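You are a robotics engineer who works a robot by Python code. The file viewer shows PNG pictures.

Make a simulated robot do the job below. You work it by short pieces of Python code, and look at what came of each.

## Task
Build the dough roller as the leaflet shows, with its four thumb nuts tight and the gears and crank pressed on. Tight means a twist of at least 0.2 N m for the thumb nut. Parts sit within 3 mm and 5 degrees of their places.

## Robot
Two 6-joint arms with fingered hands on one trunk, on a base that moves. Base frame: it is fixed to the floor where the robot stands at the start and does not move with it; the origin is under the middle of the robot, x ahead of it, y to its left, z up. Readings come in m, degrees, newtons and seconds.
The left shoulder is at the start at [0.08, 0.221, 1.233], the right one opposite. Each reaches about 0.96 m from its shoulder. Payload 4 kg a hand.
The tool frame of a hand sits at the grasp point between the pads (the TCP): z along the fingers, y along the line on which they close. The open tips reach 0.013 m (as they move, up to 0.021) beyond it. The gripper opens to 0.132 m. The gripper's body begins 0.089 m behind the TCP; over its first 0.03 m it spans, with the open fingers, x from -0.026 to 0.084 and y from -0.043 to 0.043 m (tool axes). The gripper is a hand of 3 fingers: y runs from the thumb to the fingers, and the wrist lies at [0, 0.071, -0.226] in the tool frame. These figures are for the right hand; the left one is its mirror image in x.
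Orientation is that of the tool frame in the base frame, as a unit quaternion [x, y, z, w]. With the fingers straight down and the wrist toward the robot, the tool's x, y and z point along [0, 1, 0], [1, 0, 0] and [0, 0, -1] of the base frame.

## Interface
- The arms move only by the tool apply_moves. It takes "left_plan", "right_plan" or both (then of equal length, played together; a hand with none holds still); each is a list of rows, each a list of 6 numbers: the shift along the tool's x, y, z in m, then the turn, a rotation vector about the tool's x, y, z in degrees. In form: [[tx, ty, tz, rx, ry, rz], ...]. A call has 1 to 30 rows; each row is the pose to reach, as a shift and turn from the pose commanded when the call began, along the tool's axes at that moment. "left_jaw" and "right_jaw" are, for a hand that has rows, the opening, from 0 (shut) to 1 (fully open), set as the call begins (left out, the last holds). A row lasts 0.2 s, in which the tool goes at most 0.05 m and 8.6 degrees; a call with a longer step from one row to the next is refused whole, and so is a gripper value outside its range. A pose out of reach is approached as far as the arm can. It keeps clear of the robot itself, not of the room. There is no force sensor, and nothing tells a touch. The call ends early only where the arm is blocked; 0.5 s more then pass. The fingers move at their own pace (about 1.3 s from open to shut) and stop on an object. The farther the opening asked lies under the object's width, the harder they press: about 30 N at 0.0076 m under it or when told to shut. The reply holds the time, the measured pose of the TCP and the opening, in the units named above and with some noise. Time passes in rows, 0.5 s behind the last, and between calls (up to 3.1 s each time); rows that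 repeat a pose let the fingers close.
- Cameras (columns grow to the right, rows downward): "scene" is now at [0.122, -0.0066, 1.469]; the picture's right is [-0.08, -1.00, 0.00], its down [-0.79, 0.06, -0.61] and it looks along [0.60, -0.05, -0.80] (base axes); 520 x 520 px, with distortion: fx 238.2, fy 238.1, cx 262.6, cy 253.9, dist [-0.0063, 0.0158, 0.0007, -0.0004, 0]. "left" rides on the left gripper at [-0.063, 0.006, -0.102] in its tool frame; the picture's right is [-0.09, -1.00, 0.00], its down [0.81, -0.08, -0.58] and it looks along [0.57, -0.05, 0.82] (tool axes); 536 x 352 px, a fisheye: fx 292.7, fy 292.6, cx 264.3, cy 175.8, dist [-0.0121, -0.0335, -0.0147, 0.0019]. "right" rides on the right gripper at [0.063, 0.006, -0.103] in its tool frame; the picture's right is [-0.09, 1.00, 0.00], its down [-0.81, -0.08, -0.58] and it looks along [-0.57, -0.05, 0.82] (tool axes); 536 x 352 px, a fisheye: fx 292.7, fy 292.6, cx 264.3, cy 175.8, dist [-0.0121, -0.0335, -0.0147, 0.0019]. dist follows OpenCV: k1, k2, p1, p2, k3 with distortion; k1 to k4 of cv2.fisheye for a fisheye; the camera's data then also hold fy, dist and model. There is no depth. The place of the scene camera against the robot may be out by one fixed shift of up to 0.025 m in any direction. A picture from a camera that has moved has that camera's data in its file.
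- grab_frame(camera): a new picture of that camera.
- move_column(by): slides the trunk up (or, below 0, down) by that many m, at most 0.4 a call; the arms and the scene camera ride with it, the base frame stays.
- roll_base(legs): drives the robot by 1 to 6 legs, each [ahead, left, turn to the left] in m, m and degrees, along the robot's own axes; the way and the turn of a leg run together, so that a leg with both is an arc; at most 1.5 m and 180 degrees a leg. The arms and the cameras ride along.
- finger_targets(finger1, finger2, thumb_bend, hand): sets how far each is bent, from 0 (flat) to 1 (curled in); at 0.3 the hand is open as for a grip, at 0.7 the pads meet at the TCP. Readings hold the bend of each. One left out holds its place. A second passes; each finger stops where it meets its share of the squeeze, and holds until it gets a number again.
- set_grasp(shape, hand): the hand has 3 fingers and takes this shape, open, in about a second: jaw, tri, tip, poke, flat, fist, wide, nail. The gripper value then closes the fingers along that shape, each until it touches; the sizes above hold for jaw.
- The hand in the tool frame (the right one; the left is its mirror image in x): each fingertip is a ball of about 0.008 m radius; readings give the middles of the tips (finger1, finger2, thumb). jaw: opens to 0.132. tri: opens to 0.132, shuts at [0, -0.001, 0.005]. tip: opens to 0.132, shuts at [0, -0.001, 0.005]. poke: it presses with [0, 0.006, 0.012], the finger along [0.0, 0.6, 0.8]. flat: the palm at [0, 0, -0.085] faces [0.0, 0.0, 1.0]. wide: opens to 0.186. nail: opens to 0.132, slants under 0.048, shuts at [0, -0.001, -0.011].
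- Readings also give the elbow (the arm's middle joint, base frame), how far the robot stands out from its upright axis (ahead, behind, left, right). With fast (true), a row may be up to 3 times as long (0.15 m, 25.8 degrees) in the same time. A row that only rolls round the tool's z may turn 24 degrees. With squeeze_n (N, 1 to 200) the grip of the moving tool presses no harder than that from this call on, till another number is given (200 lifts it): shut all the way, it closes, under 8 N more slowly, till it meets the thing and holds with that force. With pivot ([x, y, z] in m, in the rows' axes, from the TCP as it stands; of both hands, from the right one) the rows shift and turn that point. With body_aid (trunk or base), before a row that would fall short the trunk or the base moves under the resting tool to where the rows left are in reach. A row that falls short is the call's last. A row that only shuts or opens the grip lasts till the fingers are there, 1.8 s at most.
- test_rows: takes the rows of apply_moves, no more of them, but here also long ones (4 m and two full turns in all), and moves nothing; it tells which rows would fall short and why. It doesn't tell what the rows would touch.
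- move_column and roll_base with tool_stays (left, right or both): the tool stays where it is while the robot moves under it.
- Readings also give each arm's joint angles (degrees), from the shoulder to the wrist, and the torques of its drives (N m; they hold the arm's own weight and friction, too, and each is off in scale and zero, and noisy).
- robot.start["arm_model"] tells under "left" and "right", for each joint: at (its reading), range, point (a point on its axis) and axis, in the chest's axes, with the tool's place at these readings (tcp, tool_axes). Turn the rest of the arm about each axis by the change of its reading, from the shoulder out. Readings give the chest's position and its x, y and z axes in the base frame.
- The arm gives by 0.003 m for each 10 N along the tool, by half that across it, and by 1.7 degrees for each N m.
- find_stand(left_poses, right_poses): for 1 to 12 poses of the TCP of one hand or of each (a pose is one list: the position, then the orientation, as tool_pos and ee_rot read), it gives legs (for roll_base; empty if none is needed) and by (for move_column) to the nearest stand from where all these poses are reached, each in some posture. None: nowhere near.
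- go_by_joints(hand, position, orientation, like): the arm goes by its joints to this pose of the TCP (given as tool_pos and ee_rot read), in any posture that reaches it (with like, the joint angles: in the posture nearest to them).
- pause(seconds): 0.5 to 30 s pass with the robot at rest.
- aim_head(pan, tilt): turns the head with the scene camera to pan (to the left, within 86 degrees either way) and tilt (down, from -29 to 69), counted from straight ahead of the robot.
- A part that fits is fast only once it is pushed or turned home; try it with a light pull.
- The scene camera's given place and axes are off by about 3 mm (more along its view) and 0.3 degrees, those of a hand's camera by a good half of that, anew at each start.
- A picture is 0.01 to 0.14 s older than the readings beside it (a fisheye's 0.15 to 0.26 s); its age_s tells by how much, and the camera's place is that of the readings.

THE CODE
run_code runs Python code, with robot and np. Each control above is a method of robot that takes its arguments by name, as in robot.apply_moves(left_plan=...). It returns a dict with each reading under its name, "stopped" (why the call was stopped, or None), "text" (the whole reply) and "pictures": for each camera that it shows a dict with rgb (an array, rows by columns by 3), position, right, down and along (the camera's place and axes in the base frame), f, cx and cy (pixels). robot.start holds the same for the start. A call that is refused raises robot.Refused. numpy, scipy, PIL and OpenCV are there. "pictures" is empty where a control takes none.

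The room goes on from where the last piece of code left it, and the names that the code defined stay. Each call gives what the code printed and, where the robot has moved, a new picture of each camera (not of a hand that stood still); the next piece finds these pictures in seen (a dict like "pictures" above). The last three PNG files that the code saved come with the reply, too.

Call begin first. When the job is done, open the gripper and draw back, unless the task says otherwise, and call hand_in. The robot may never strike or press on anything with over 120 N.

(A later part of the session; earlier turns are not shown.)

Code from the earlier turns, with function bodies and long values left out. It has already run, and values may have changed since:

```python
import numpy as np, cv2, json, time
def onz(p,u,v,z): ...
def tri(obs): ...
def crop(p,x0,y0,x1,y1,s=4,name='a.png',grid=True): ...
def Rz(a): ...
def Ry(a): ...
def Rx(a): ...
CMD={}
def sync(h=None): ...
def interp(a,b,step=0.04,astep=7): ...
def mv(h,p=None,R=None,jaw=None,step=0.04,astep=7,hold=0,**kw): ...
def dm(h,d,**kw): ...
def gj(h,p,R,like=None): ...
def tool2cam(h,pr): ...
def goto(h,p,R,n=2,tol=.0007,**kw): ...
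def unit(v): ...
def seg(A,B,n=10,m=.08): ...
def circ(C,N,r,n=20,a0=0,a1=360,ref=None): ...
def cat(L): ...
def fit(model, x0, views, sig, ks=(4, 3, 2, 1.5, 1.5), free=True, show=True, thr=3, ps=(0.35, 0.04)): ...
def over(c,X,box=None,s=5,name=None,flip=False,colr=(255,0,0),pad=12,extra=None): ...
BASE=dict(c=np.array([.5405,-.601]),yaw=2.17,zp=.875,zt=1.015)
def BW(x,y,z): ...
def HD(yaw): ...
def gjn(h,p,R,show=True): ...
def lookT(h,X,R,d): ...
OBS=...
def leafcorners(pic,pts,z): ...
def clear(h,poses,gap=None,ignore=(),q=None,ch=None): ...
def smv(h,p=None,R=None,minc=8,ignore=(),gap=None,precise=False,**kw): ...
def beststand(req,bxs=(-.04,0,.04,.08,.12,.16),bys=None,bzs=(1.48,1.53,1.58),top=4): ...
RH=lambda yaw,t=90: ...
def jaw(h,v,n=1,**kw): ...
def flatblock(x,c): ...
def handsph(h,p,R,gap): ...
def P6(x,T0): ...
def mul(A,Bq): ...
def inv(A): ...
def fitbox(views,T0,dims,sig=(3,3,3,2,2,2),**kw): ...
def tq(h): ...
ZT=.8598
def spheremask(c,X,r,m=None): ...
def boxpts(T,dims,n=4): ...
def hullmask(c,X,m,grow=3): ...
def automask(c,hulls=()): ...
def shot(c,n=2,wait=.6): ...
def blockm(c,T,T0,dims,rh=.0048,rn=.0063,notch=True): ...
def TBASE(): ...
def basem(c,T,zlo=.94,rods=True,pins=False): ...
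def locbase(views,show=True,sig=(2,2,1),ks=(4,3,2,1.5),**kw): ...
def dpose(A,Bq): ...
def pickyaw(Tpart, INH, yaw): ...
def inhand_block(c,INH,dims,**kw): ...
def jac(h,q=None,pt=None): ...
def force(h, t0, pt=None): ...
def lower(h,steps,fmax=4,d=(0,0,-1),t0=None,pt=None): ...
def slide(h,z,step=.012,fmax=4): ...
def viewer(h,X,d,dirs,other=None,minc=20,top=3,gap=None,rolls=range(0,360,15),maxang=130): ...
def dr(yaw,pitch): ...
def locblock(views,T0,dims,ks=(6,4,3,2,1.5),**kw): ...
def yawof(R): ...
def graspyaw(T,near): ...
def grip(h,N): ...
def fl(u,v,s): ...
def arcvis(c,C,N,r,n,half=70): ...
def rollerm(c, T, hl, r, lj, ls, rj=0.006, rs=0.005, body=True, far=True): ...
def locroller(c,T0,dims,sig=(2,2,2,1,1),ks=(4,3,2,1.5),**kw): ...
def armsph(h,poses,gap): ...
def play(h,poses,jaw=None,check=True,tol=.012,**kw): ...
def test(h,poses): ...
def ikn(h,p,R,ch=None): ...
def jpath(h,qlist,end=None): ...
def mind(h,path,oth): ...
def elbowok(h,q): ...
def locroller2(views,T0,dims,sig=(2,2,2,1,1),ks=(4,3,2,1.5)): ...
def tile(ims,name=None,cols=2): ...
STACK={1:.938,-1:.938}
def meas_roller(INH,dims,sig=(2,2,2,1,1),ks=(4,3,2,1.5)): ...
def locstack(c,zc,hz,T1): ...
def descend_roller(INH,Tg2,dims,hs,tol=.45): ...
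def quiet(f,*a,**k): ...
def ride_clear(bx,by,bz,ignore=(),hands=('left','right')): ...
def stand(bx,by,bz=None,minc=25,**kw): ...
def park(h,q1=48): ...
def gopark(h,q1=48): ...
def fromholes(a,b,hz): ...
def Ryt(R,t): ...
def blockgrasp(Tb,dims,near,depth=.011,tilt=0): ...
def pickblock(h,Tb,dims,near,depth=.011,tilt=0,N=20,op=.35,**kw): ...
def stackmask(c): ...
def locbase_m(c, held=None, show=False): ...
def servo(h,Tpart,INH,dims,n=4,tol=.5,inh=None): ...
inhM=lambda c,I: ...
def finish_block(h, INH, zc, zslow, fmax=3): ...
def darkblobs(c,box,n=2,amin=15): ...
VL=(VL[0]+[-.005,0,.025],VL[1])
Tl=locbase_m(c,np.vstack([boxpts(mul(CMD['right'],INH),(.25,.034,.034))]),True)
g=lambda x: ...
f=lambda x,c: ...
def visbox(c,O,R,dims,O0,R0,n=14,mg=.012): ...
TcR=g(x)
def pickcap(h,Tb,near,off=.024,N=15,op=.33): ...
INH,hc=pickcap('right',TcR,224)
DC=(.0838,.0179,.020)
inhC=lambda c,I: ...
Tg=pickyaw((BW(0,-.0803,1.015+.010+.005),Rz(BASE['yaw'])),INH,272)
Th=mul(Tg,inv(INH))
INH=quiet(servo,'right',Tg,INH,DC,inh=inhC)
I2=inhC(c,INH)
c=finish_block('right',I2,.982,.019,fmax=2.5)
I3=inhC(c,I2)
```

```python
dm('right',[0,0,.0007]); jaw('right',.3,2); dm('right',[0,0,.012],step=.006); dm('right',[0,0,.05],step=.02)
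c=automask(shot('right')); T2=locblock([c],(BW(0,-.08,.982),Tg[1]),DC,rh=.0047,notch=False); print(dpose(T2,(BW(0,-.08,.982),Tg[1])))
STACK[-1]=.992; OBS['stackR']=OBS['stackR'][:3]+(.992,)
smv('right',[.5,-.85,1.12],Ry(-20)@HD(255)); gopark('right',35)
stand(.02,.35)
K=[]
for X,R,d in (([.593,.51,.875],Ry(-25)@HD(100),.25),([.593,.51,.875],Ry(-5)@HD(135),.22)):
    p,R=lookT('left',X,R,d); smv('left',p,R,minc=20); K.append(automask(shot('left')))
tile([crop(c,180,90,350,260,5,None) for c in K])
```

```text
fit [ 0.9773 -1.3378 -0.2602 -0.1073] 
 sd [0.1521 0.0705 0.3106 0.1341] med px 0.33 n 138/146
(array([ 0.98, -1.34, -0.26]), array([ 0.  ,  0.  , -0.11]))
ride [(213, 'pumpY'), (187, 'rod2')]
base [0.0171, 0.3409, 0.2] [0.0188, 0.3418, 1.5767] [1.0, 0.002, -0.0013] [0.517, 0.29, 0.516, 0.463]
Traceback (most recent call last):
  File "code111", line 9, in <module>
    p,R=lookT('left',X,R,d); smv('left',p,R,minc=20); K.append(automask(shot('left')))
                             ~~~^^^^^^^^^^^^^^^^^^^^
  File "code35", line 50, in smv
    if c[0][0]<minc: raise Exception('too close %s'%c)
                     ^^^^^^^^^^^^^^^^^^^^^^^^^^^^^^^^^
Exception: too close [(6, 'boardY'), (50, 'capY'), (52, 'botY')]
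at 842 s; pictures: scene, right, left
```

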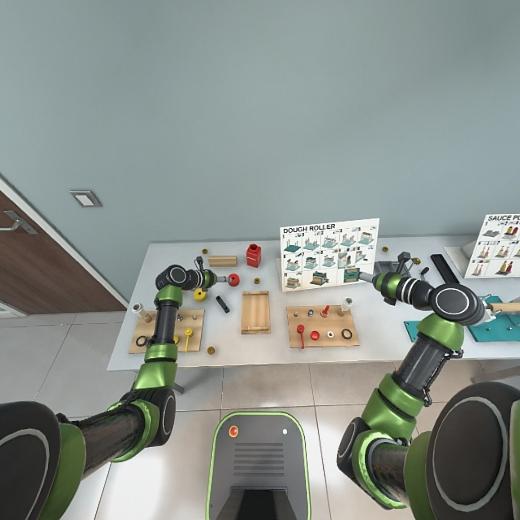

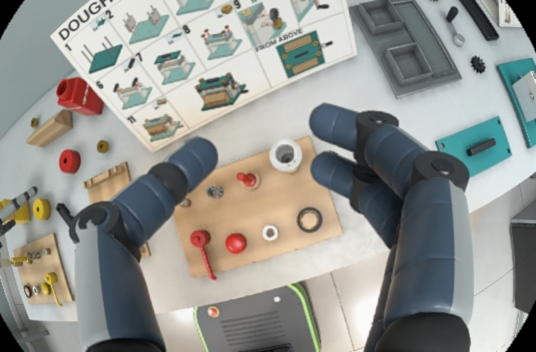

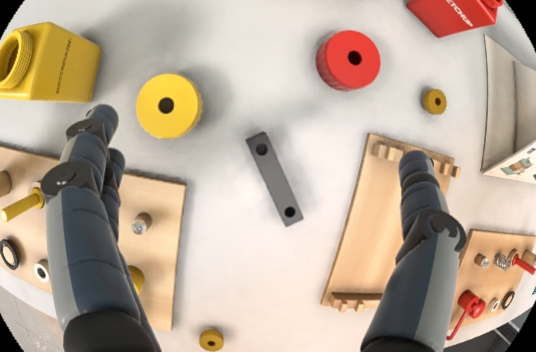

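```python
T0=fromholes(onz(K[0],262,149,ZT+.02),onz(K[0],289.5,212,ZT+.02),.02); print(T0[0],yawof(T0[1]))
TcL=locblock(K,T0,DC,rh=.0047,notch=False); print(TcL[0],yawof(TcL[1]))
print('capY',onz(K[0],166,105,.888),'capR',onz(K[0],353,57,.888))
OBS['capY']=(tuple(onz(K[0],166,105,.888)[:2]),0,(.024,.024),.89)
INH,hc=pickcap('left',TcL,115); print(INH,hc); OBS.pop('capL')
```

```text
[0.591  0.502  0.8698] -142.5816483356765
fit [-0.1061  0.2583 -0.5318  0.7966] 
 sd [0.0916 0.1062 0.389  0.135 ] med px 0.15 n 146/146
[0.5909 0.5022 0.8693] -141.78502311410276
capY [0.6329 0.604  0.888 ] capR [0.7111 0.465  0.888 ]
fit [ 0.9719 -1.6683  0.9046 -0.2766] 
 sd [0.093  0.0901 0.1931 0.0855] med px 0.18 n 141/146
moved (array([ 0.97, -1.67,  0.9 ]), array([ 0.  ,  0.  , -0.28]))
[(2, 'table'), (12, 'boardY'), (17, 'capY')]
gap 0.0146 [[-0.0123, 0.0171, 0.0052], [0.0119, 0.0168, 0.0046], [0.0002, -0.0125, 0.003]]
fit [-0.7141  1.2283 -0.5728 -1.4959 -0.2526 -0.1488  0.0201] 
 sd [0.1926 0.1682 0.453  0.3787 0.3532 0.1036 0.0004] med px 0.19 n 145/146
(array([0.0238, 0.0014, 0.0057]), array([[ 0.9999,  0.0022, -0.0125],
       [ 0.0025, -0.9997,  0.0233],
       [-0.0125, -0.0234, -0.9996]])) 0.020139582153122313
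at 857 s; pictures: scene, left, v044.png
```

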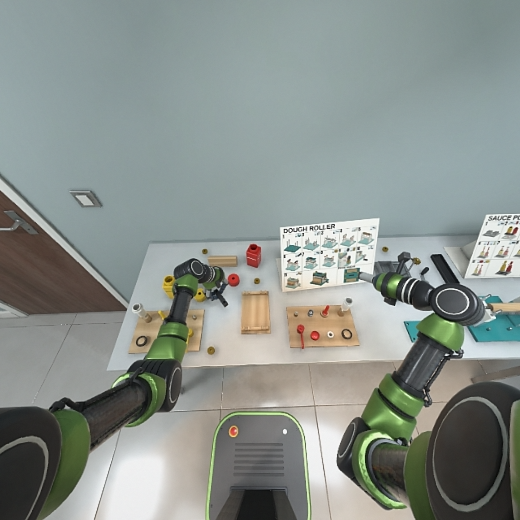

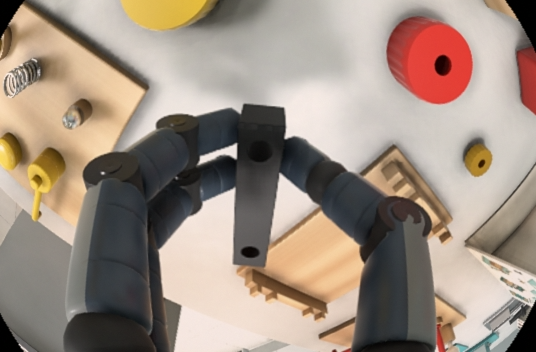

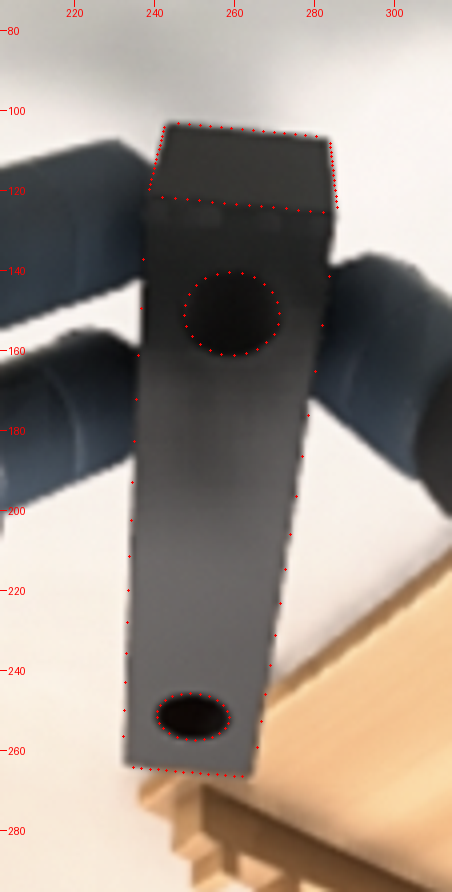

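```python
smv('left',[.55,.5,1.05]); smv('left',[.5,.55,1.11],Ry(-15)@HD(110))
stand(0,-.46)
Tg=pickyaw((BW(0,.0803,1.015+.010+.005),Rz(BASE['yaw'])),INH,92); Th=mul(Tg,inv(INH))
smv('left',Th[0]+[0,.07,.025],Th[1]); c=shot('left'); INH=inhC(c,INH); CMD['left']=c['T']; Th=mul(Tg,inv(INH)); smv('left',Th[0]+[0,0,.012],Th[1],minc=5)
INH=quiet(servo,'left',Tg,INH,DC,inh=inhC); tile(locbase.ims)
dm('left',[0,0,-.001]); ok=lower('left',[.002,.002,.002,.003],fmax=2.5)
c=shot('left'); I2=inhC(c,INH); print(dpose(I2,INH))
```

```text
ride [(110, 'pumpR'), (186, 'rod2')]
base [-0.0009, -0.4486, 0.6] [0.0036, -0.4456, 1.5768] [0.9999, 0.0102, -0.0014] [0.534, 0.29, 0.331, 0.461]
fit [ 0.1953 -0.2626 -0.3264  1.3015 -1.1811 -0.2668] 
 sd [0.1523 0.0731 0.2117 0.433  0.1726 0.0963] med px 0.20 n 146/146
servo [ 0.23  0.98 -1.5 ] [ 0.2  -0.02 -0.6 ] base [-0.18 -0.25  0.  ] [0.   0.   0.45] px 0.42
servo [-0.66 -0.3   0.57] [ 0.13  0.02 -0.04] base [ 0.15 -0.24  0.  ] [0.   0.   0.36] px 0.44
servo [-0.66 -0.33 -0.67] [ 0.2  -0.02  0.01] base [-0.62 -0.02  0.  ] [0.   0.   0.33] px 0.34
servo [1.46 0.13 1.45] [ 0.33 -0.07 -0.28] base [-0.35 -0.01  0.  ] [0.   0.   0.69] px 0.61
z 1.0340 err [-2.7 -0.3 -1.3] F [0.2 0.4 0.7] [-0.04  0.05 -0.03]
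z 1.0320 err [-1.2 -1.7 -0.6] F [-0.  0.  0.] [-0.01 -0.    0.  ]
z 1.0300 err [-2.  -0.8 -0.8] F [-0.2 -0.3 -0.2] [ 0.04 -0.05  0.01]
z 1.0270 err [-0.9 -1.2 -1.2] F [-0.1  0.6 -0.1] [-0.07 -0.01 -0.02]
fit [-0.1052  0.0096 -0.1087 -0.4385  0.1813 -0.1375] 
 sd [0.1592 0.0764 0.2089 0.4369 0.1715 0.1039] med px 0.19 n 142/146
(array([0.1 , 0.02, 0.11]), array([0.43, 0.2 , 0.14]))
at 877 s; pictures: scene, right, left, v045.png
```

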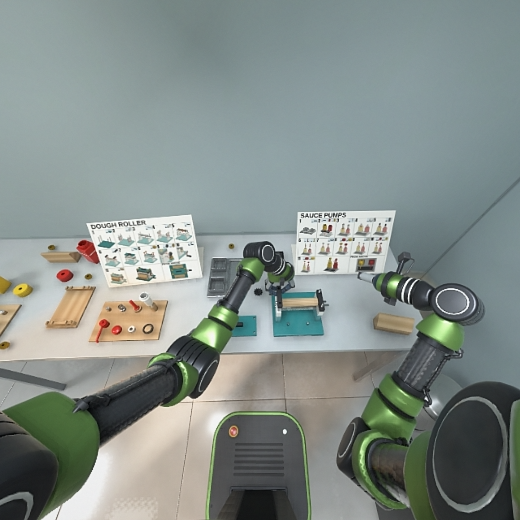

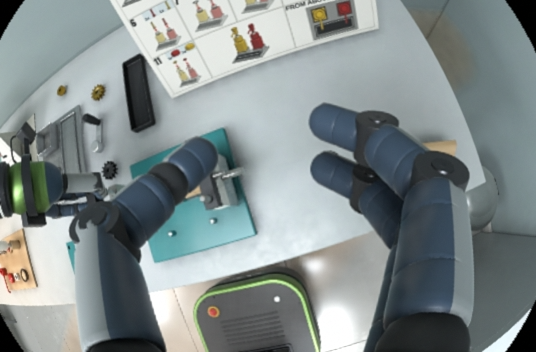

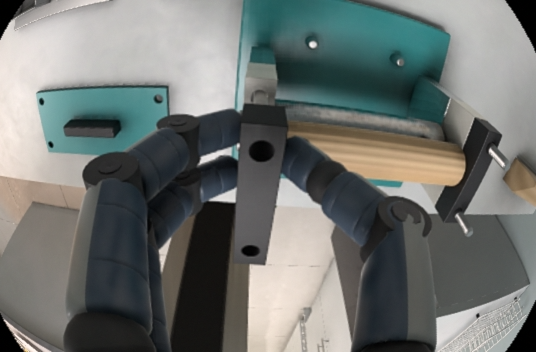

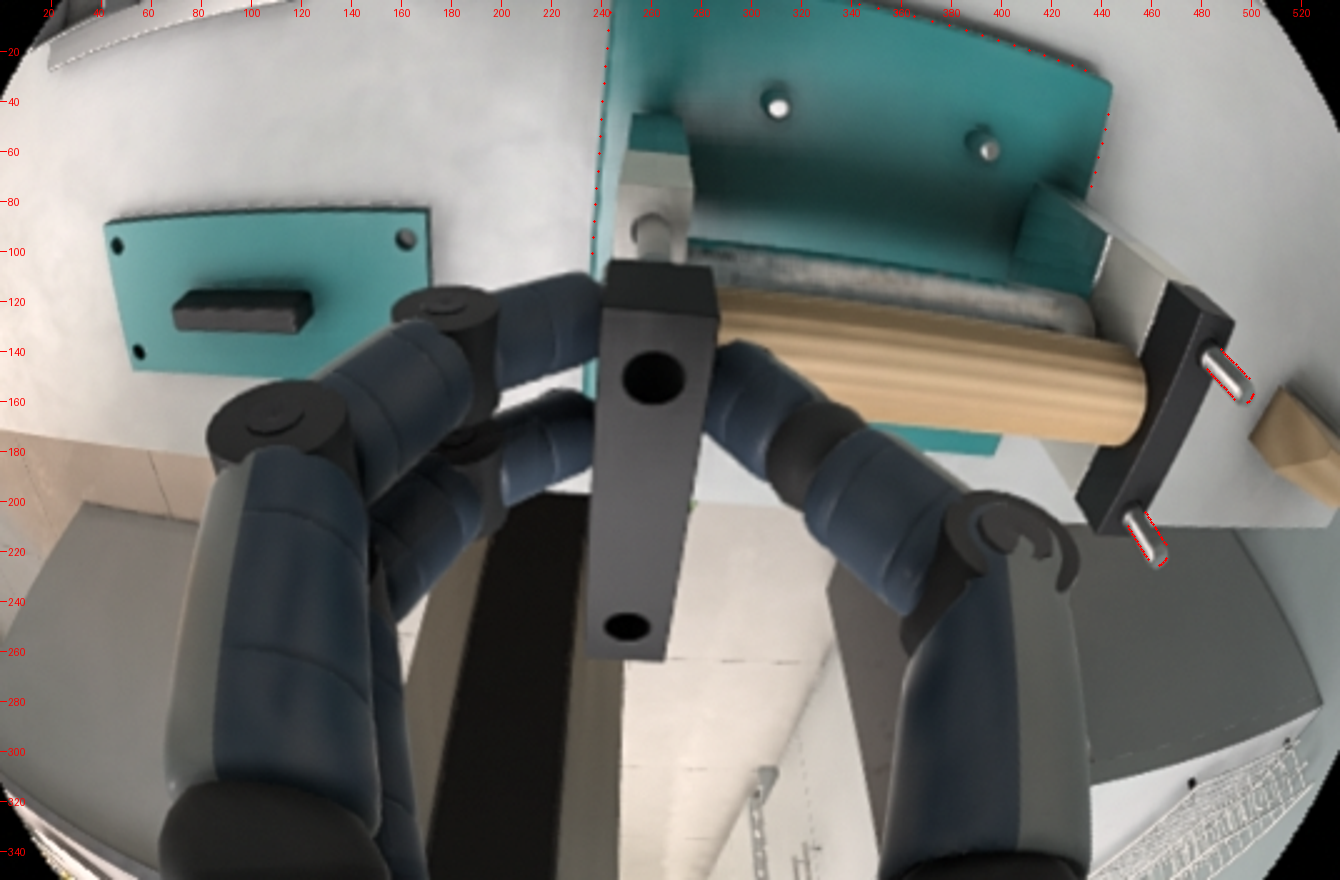

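```python
ok=lower('left',[.003,.003],fmax=2.5)
if ok: c=finish_block('left',I2,.982,.019,fmax=2.5); I3=inhC(c,I2); print(dpose(mul(c['T'],I3),(BW(0,.08,.982),Tg[1])))
```

```text
z 1.0240 err [-1.5 -0.9 -1.6] F [-0.5  0.4  0.2] [-0.08 -0.04  0.03]
z 1.0210 err [-2.9 -0.9 -0.8] F [-0.7  0.4  0.4] [ 0.   -0.06  0.04]
z 1.0070 err [-2.1 -0.6  0.2] F [ 0.3 -0.1  0.4] [0.07 0.04 0.  ]
z 1.0066 err [-2.1 -0.5  0.3] F [ 0.4 -0.3 -0.4] [-0.08  0.04 -0.04]
z 1.0036 err [-1.6 -1.8 -0. ] F [-0.7  1.1  0. ] [-0.03 -0.09  0.03]
z 1.0006 err [-2.7 -0.8 -0. ] F [-0.7  0.7  0.2] [ 0.03 -0.09  0.03]
z 0.9976 err [-2.2 -1.6 -0.5] F [-0.8  0.6 -0.1] [ 0.02 -0.1   0.04]
z 0.9946 err [-1.7 -1.4 -1. ] F [-0.5  0.4  0.1] [-0.01 -0.07 -0.01]
z 0.9916 err [-2.  -0.7 -0.3] F [-0.   0.5  0.8] [ 0.03 -0.03  0.02]
z 0.9896 err [-2.9 -0.8 -1. ] F [-0.4  0.3 -0.2] [ 0.03 -0.1   0.05]
z 0.9886 err [-2.8 -1.2 -0.3] F [-0.5  1.5  0.3] [-0.12 -0.06  0.03]
z 0.9876 err [-3.  -1.2  0.2] F [1.2 0.4 0.4] [ 0.04  0.01 -0.03]
z 0.9866 err [-2.8 -2.2  0.2] F [-0.3  0.4  2.4] [-0.   -0.1   0.01]
z 0.9856 err [-2.7 -2.5  1. ] F [-1.   2.2  4.1] [-0.16 -0.06 -0.07]
contact
part z 0.980986807200435 wanted 0.982
fit [ 1.2111  0.8013  1.4343  0.9232 -0.6813  0.0307] 
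 sd [0.1782 0.0941 0.2724 0.503  0.2326 0.1174] med px 0.36 n 131/146
(array([ 0.19, -0.6 ,  0.42]), array([ 0.74, -0.65,  0.3 ]))
at 886 s; pictures: scene, left
```

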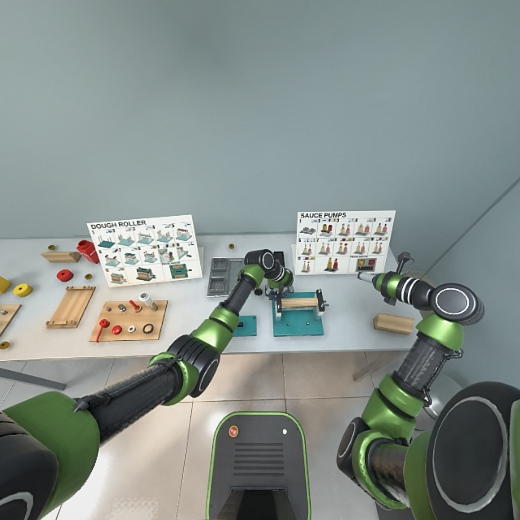

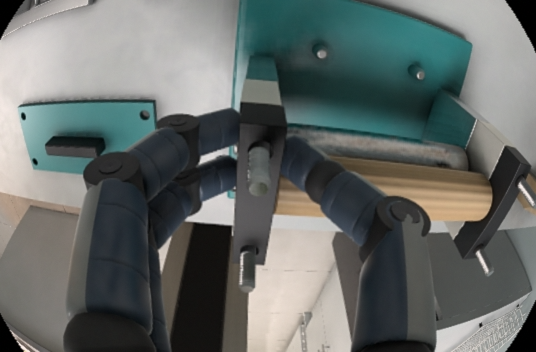

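```python
dm('left',[.001,0,.0012]); jaw('left',.3,2); dm('left',[0,0,.012],step=.006); dm('left',[0,0,.05],step=.02); jaw('left',1)
STACK[1]=.992; OBS['stackL']=OBS['stackL'][:3]+(.992,)
K=[]
for X,R,d in (([.54,-.58,.97],Ry(-30)@HD(95),.26),([.54,-.58,.97],Ry(-15)@Rx(-15)@HD(125),.26)):
    p,R=lookT('left',X,R,d); smv('left',p,R,minc=15); K.append(automask(shot('left')))
KT=[]
for X,R,d in (([.49,-.33,.87],Ry(-30)@HD(95),.24),([.49,-.33,.87],Ry(-5)@HD(130),.24)):
    p,R=lookT('left',X,R,d); smv('left',p+[0,0,.06],R,minc=15); smv('left',p,R,minc=15); KT.append(automask(shot('left')))
for c in K:
    Tt=locbase_m(c,None,True); print(dpose(Tt,c['T']))
tile(locbase.ims); tile([crop(c,110,70,430,290,3,None) for c in KT])
```

```text
fit [ 0.3566 -0.0148  0.1323] 
 sd [0.374  0.3852 0.0583] med px 0.23 n 185/185
(array([-0.25, -0.03,  0.02]), array([-0.  , -0.02, -0.13]))
fit [ 0.2787 -0.5808  0.1711] 
 sd [0.3854 0.3973 0.0634] med px 0.43 n 205/208
(array([-0.03,  0.51,  0.41]), array([ 0.  ,  0.03, -0.17]))
at 902 s; pictures: scene, left, v046.png, v047.png
```

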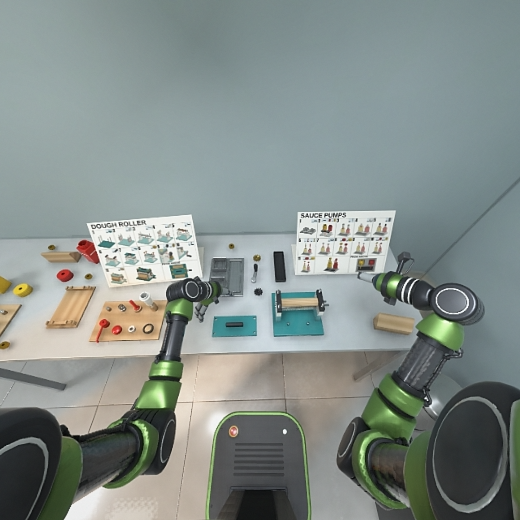

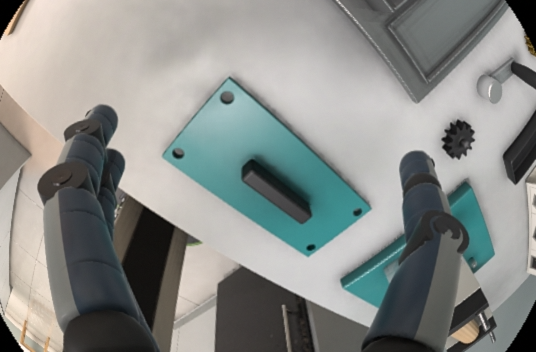

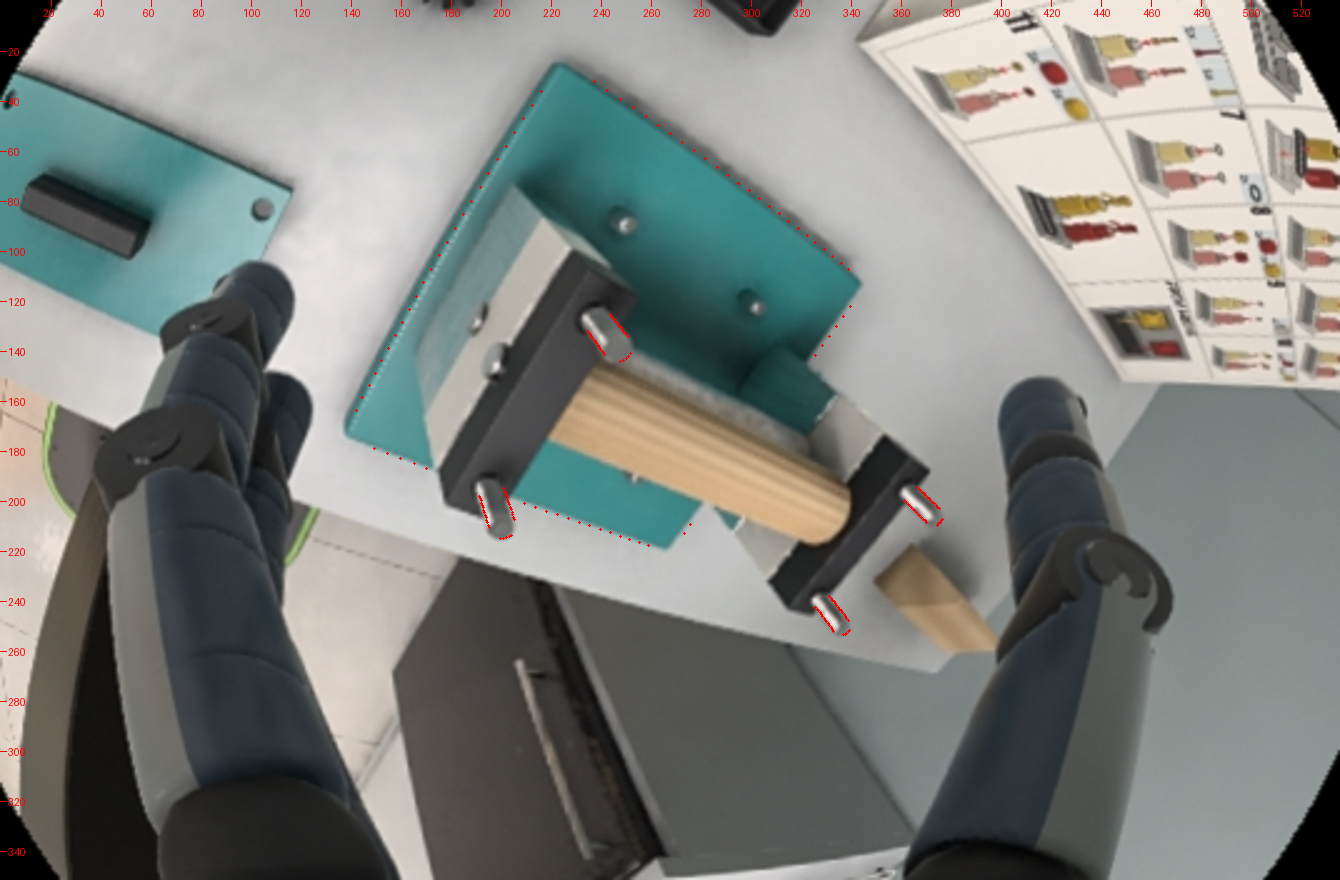

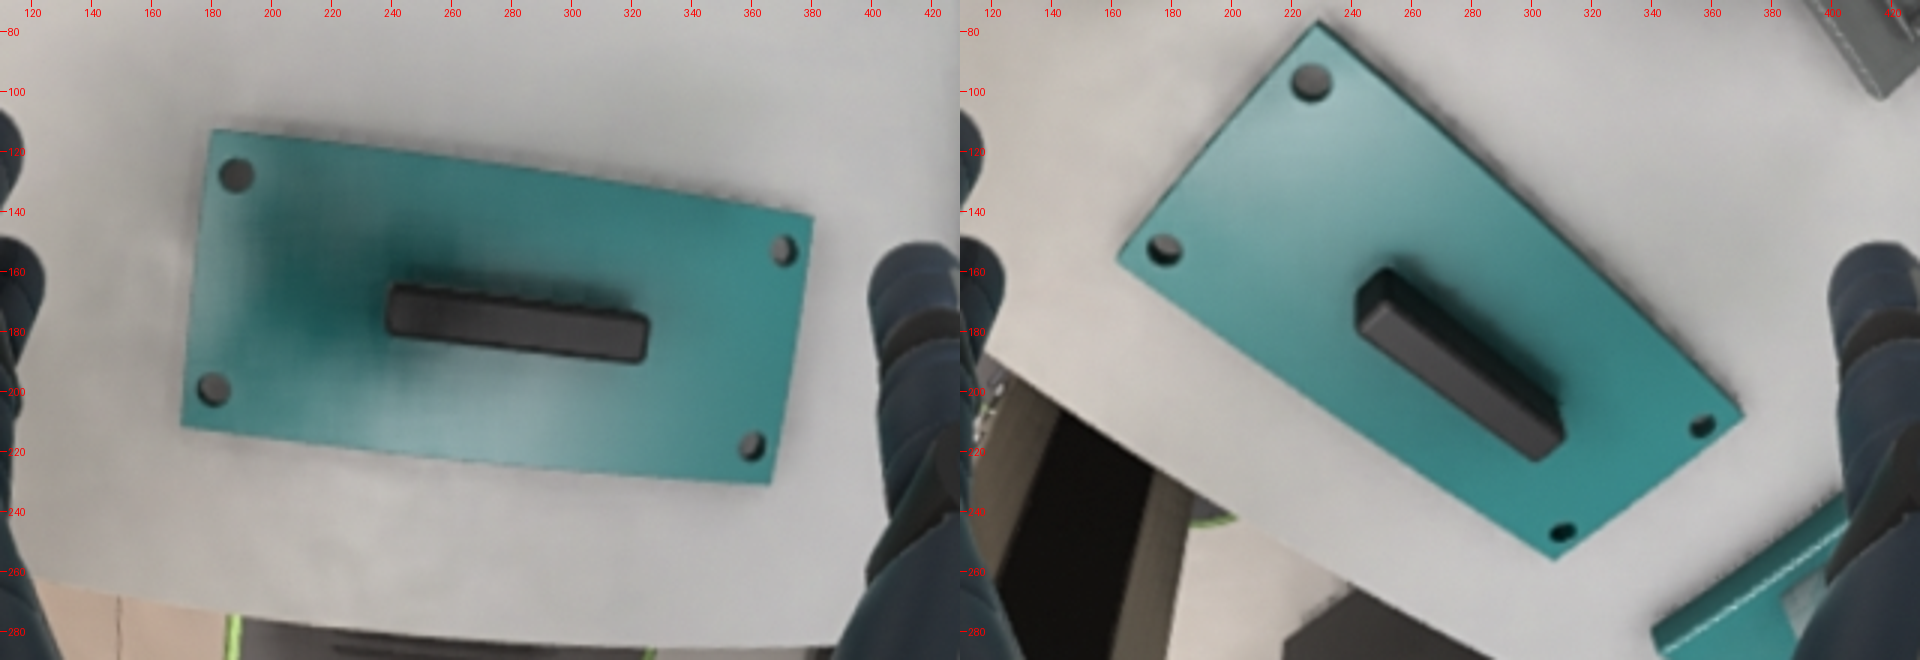

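```python
hs=[tri([(KT[0],*a),(KT[1],*b)])[0] for a,b in (((188,128),(226.3,97)),((180.3,199.3),(177.3,153)),((370.5,153),(356.7,211.3)),((359.7,218.3),(310,247)))]; print(np.array(hs))
print('handle',tri([(KT[0],240,180),(KT[1],242.5,179)]),tri([(KT[0],323,189),(KT[1],301,222)]))
def platem(c,T,a=.042,b=.089,rh=.0049,hl=.035,hw=.007,hh=.02,handle=True,holes=((1,1),(1,-1),(-1,1),(-1,-1))):
    O,R=T; Wd=lambda *p:O+R@np.array(p); L=[]
    cs=[(a,b),(a,-b),(-a,-b),(-a,b)]
    for i in range(4): L.append(seg(Wd(*cs[i],0),Wd(*cs[(i+1)%4],0),30 if i%2==0 else 16,.04))
    for sx,sy in holes: L.append(circ(Wd(sx*.03,sy*.08,0),R[:,2],rh,20,ref=R[:,0]))
    if handle:
        cs=[(hw,hl),(hw,-hl),(-hw,-hl),(-hw,hl)]
        for i in range(4): L.append(seg(Wd(*cs[i],hh),Wd(*cs[(i+1)%4],hh),14 if i%2==0 else 5,.15))
    return cat(L)
O=np.mean(hs,0); d=hs[0]+hs[1]-hs[2]-hs[3]; yw=np.degrees(np.arctan2(d[1],d[0]))-90
g=lambda x:(O+np.array(x[:3])*1e-3,Rz(yw+x[3])); f=lambda x,c: platem(c,g(x),*x[4:])
x=fit(f,[0,0,0,0,.042,.089,.0049,.034,.007,.02],KT,[2,2,2,1,.002,.002,.0005,.002,.001,.003]); TP=g(x); PD=x[4:]; print(TP[0],yawof(TP[1]))
tile([over(c,f(x,c)[0],None,4) for c in fit.views])
```

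```text
[[ 0.5106 -0.2639  0.8673]
 [ 0.451  -0.2663  0.8688]
 [ 0.5172 -0.4236  0.8679]
 [ 0.4575 -0.4249  0.8693]]
handle (array([ 0.4772, -0.3128,  0.8858]), [array([-0.2,  0.1]), array([ 0.2, -0. ])]) (array([ 0.4802, -0.3788,  0.8857]), [array([-0.3,  0.3]), array([ 0.4, -0. ])])
fit [-0.3044 -0.5653 -0.6418 -0.054   0.0419  0.0894  0.0049  0.034   0.0057  0.0205] 
 sd [0.2788 0.2804 0.3257 0.0488 0.0001 0.0001 0.0001 0.0002 0.0001 0.0002] med px 0.19 n 416/420
[ 0.4838 -0.3453  0.8677] 2.2912251618553716
at 902 s; pictures: v048.png
```

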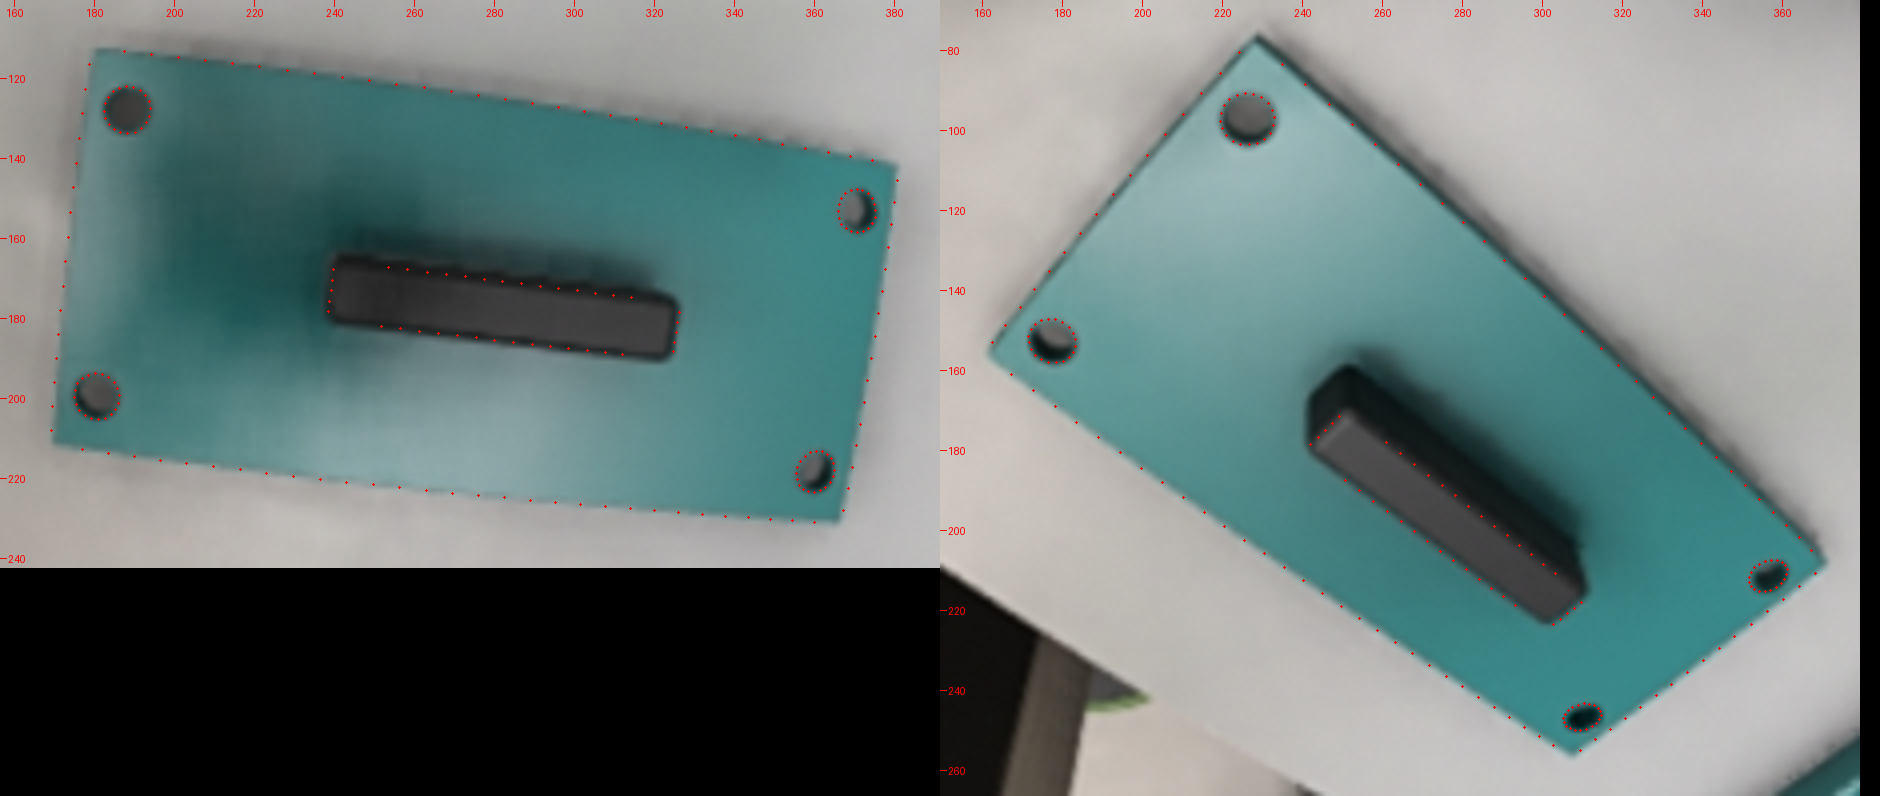

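```python
smv('left',CMD['left'][0]+[-.03,.08,.15],Ry(-25)@HD(110)); gopark('left')
pR,RR=np.array([.5,-.74,1.17]),Ry(-25)@HD(115); qR,_=gjn('right',pR,RR); gj('right',pR,RR,qR)
def locplate(views,T0,sig=(2,2,1,.05,.05,1),ks=(4,3,2,1.5),**kw):
    f=lambda x,c: platem(c,P6(x,T0),*PD,**kw); x=fit(f,[0]*6,views,sig,ks=ks,free=False)
    locplate.ims=[over(c,f(x,c)[0],None,3) for c in views]; return P6(x,T0)
G=(TP[0]+[0,0,.016],HD(yawof(TP[1])+180)); jaw('right',.35)
smv('right',[.5,-.42,1.10],HD(160)); smv('right',G[0]+[0,-.06,.1],G[1],ignore=('top',)); c=automask(shot('right')); T1=locplate([c],TP); print(dpose(T1,TP)); im=locplate.ims[0]
smv('right',G[0]+[0,0,.035],G[1],precise=True,ignore=('top',))
goto('right',*G,step=.012,n=1); c0=automask(shot('right')); T1=locplate([c0],TP,handle=False); print(dpose(T1,TP)); tile([im,locplate.ims[0]])
```

```text
(array([-11.4,  -2.5,  -3.6]), array([-0.45,  0.33,  0.88]))
Traceback (most recent call last):
  File "code88", line 23, in gopark
    p,R=park(h,q1); smv(h,p,R,minc=20)
                    ~~~^^^^^^^^^^^^^^^
  File "code35", line 51, in smv
    return goto(h,p,R,**kw) if precise else mv(h,p,R,**kw)
                                            ~~^^^^^^^^^^^^
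  File "code7", line 43, in mv
    return play(h,interp(CMD[h],(p,R),step,astep)+[(p,R)]*hold,jaw,**kw)
  File "code74", line 20, in play
    if np.linalg.norm(p-CMD[h][0])>tol or ang(R,CMD[h][1])>3: print(err(h)); sync(h); raise Exception('fell short')
                                                                                      ^^^^^^^^^^^^^^^^^^^^^^^^^^^^^
Exception: fell short
at 907 s; pictures: scene, left
```

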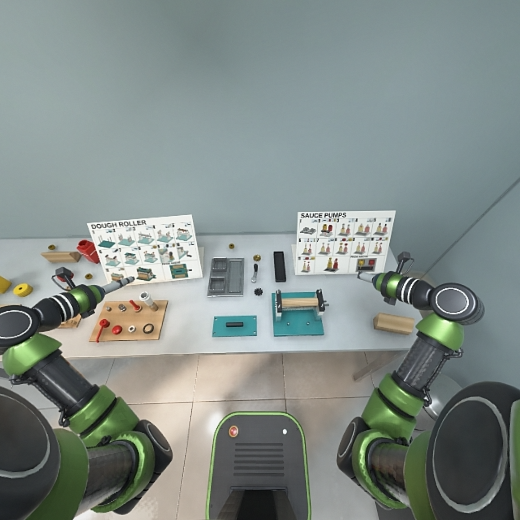

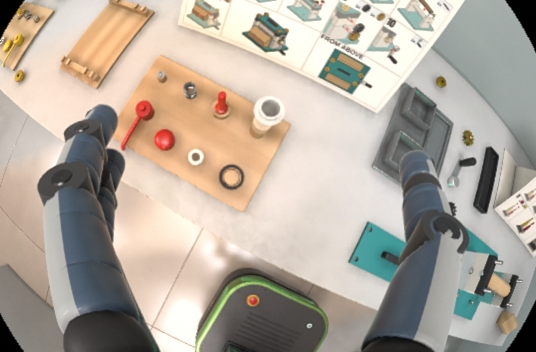

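```python
def smv(h,p=None,R=None,minc=8,ignore=(),gap=None,precise=False,**kw):
    p=CMD[h][0] if p is None else np.array(p,float); R=CMD[h][1] if R is None else R
    sync(h)
    c=clear(h,interp(CMD[h],(p,R),.015,5),gap,ignore)
    if c[0][0]<minc: raise Exception('too close %s'%c)
    return goto(h,p,R,**kw) if precise else mv(h,p,R,**kw)
pR,RR=np.array([.5,-.74,1.17]),Ry(-25)@HD(115); qR,_=gjn('right',pR,RR); gj('right',pR,RR,qR)
def locplate(views,T0,sig=(2,2,1,.05,.05,1),ks=(4,3,2,1.5),**kw):
    f=lambda x,c: platem(c,P6(x,T0),*PD,**kw); x=fit(f,[0]*6,views,sig,ks=ks,free=False)
    locplate.ims=[over(c,f(x,c)[0],None,3) for c in views]; return P6(x,T0)
G=(TP[0]+[0,0,.016],HD(yawof(TP[1])+180)); jaw('right',.35)
smv('right',[.5,-.42,1.10],HD(160)); smv('right',G[0]+[0,-.04,.13],G[1],ignore=('top',)); c=automask(shot('right')); T1=locplate([c],TP); print(dpose(T1,TP)); im=locplate.ims[0]
smv('right',G[0]+[0,0,.035],G[1],precise=True,ignore=('top',))
goto('right',*G,step=.012,n=1); c0=automask(shot('right')); T1=locplate([c0],TP,handle=False); print(dpose(T1,TP)); tile([im,locplate.ims[0]])
```

```text
[   2.1187   -7.3265    0.      131.5383  -35.0428  -80.9191 -116.3516] 15.46169396626135 box [ 0.3322 -0.8867  1.143 ] [ 0.6035 -0.6282  1.3856]
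fit [ 0.3098 -2.7386 -0.2047 -0.0233 -0.0022 -0.1782] 
 sd [0.0796 0.1112 0.2654 0.0488 0.0497 0.0674] med px 0.39 n 202/210
(array([ 0.31, -2.74, -0.2 ]), array([-0.02, -0.  , -0.18]))
fit [-0.2153 -2.84    0.7548 -0.0058  0.0017 -0.0411] 
 sd [0.0597 0.2525 0.1647 0.048  0.0488 0.0566] med px 0.24 n 91/172
(array([-0.22, -2.84,  0.75]), array([-0.01,  0.  , -0.04]))
at 923 s; pictures: scene, right, v049.png
```

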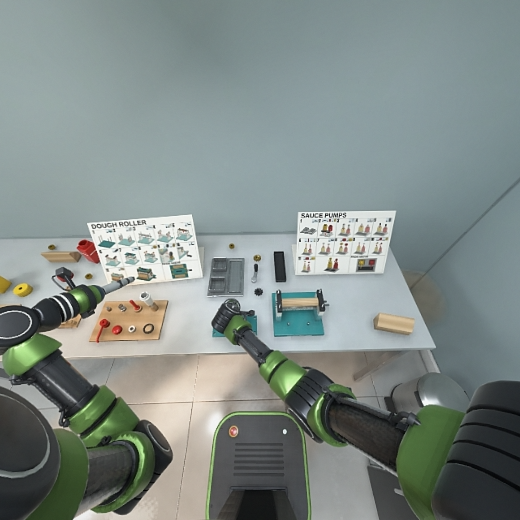

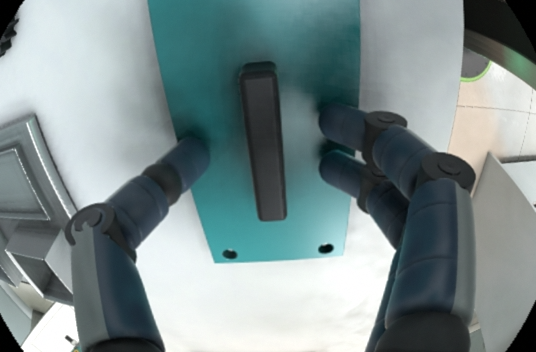

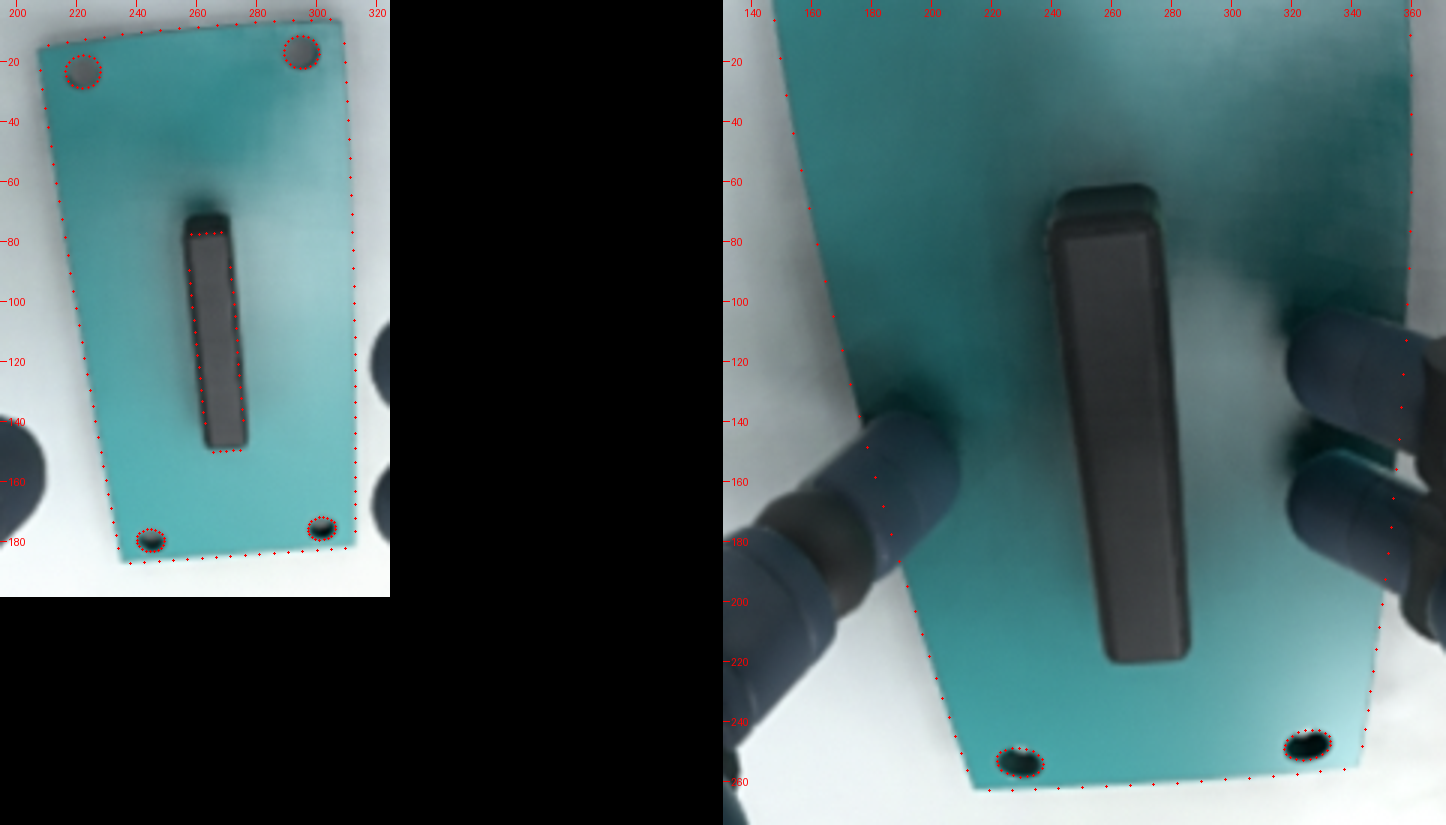

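```python
G=(np.r_[T1[0][:2],G[0][2]],G[1]); CMD['right']=c0['T']; mv('right',*G); c0=automask(shot('right')); T1=locplate([c0],T1,handle=False)
grip('right',22); dm('right',[0,0,.012],step=.006); dm('right',[0,0,.04],step=.02)
def inhP(c,I,sig=(1.5,1.5,1.5,2,2,1.5)):
    automask(c); return mul(inv(c['T']),locplate([c],mul(c['T'],I),sig,ks=(5,4,3,2,1.5),handle=False))
c=shot('right'); INH=inhP(c,mul(inv(c0['T']),T1)); print(INH); tile(locplate.ims); OBS.pop('top')
```

```text
fit [-0.5373  0.5536 -0.4613  0.0014  0.0085 -0.0706] 
 sd [0.0546 0.2469 0.1503 0.0477 0.0488 0.0537] med px 0.20 n 92/172
gap 0.0104 [[0.0118, 0.0125, 0.0052], [-0.011, 0.0122, 0.0048], [-0.0001, -0.0141, 0.0028]]
fit [ 0.7611  0.1658  0.0999 -0.0531 -1.8852 -0.1278] 
 sd [0.0774 0.3888 0.1579 0.161  0.2241 0.0578] med px 0.20 n 88/172
(array([-0.0002, -0.0007,  0.0147]), array([[ 0.0037, -1.    , -0.005 ],
       [-0.9996, -0.0038,  0.0292],
       [-0.0292,  0.0049, -0.9996]]))
at 930 s; pictures: scene, right, v050.png
```

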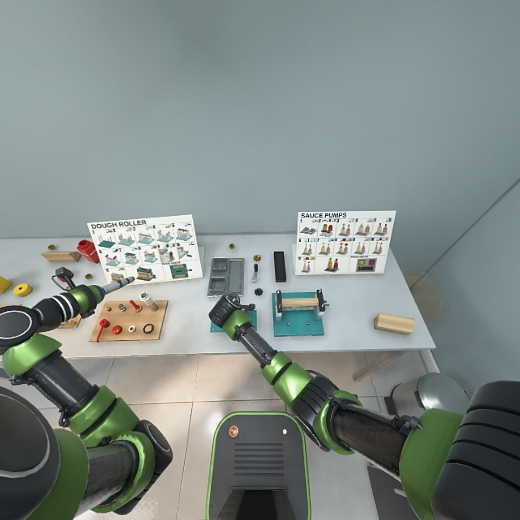

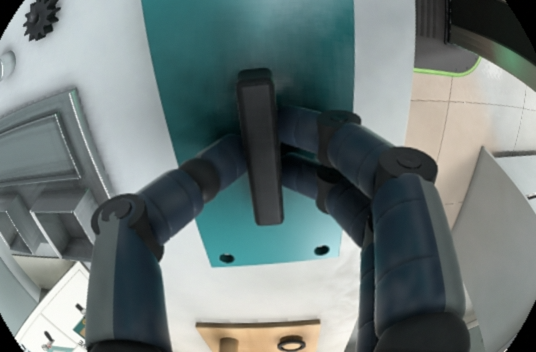

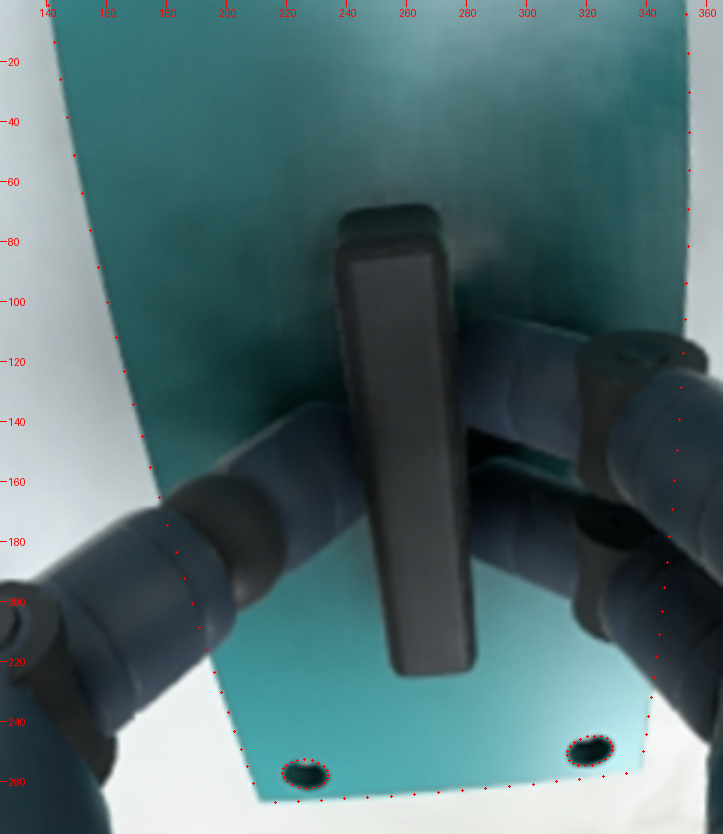

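```python
smv('right',[.48,-.36,1.085],HD(170)); stand(-.055,-.66)
Tg=(BW(0,0,1.015+.008),Rz(BASE['yaw'])); Th=mul(Tg,inv(INH))
smv('right',Th[0]+[0,0,.04],Th[1]); c=shot('right'); INH=inhP(c,INH); CMD['right']=c['T']; Th=mul(Tg,inv(INH))
VL2=(VL[0]+[-.0,.02,.02],VL[1])
smv('left',[.42,-.33,1.14],Ry(-35)@HD(105)); sync('left')
path=interp(CMD['left'],VL2); oth=armsph('right',[CMD['right'],Th],.02); print(clear('left',path),mind('left',path,oth)); r=test('left',path); assert 'every row' in r['text']
mv('left',*VL2)
mv('right',Th[0]+[0,0,.03],Th[1])
c=shot('left'); Tl=locbase_m(c,boxpts(mul(CMD['right'],INH),(.086,.18,.02)),True); print(dpose(Tl,c['T'])); LCAM=tool2cam('left',Tl); tile(locbase.ims)
```

```text
ride [(233, 'pumpR'), (75, 'rod2')]
base [-0.0606, -0.663, 0.5] [-0.0533, -0.6575, 1.5765] [1.0, 0.0071, -0.0023] [0.543, 0.29, 0.519, 0.319]
fit [ 0.1057  0.1848 -0.0994 -0.0501 -0.1928 -0.0754] 
 sd [0.0844 0.4042 0.1735 0.1747 0.2285 0.0635] med px 0.29 n 88/172
[(65, 'rod2'), (75, 'stackL'), (94, 'roller2')] 0.059994950885233087
left hand would fall short: row 6, 7, 8, 9, 10, 11 (row 6: the arm would meet the robot's body; short by 0.007 m and 2.0 degrees; another posture of the arm reaches the last pose; with body_aid the robot looks for a place from which the rows are in reach)
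left fingertips at the last pose, as now bent (base frame): [[0.448, -0.493, 1.084], [0.452, -0.493, 1.061], [0.401, -0.633, 1.059]]
Traceback (most recent call last):
  File "code120", line 7, in <module>
    path=interp(CMD['left'],VL2); oth=armsph('right',[CMD['right'],Th],.02); print(clear('left',path),mind('left',path,oth)); r=test('left',path); assert 'every row' in r['text']
                                                                                                                                                          ^^^^^^^^^^^^^^^^^^^^^^^^
AssertionError
at 938 s; pictures: scene, right, left
```

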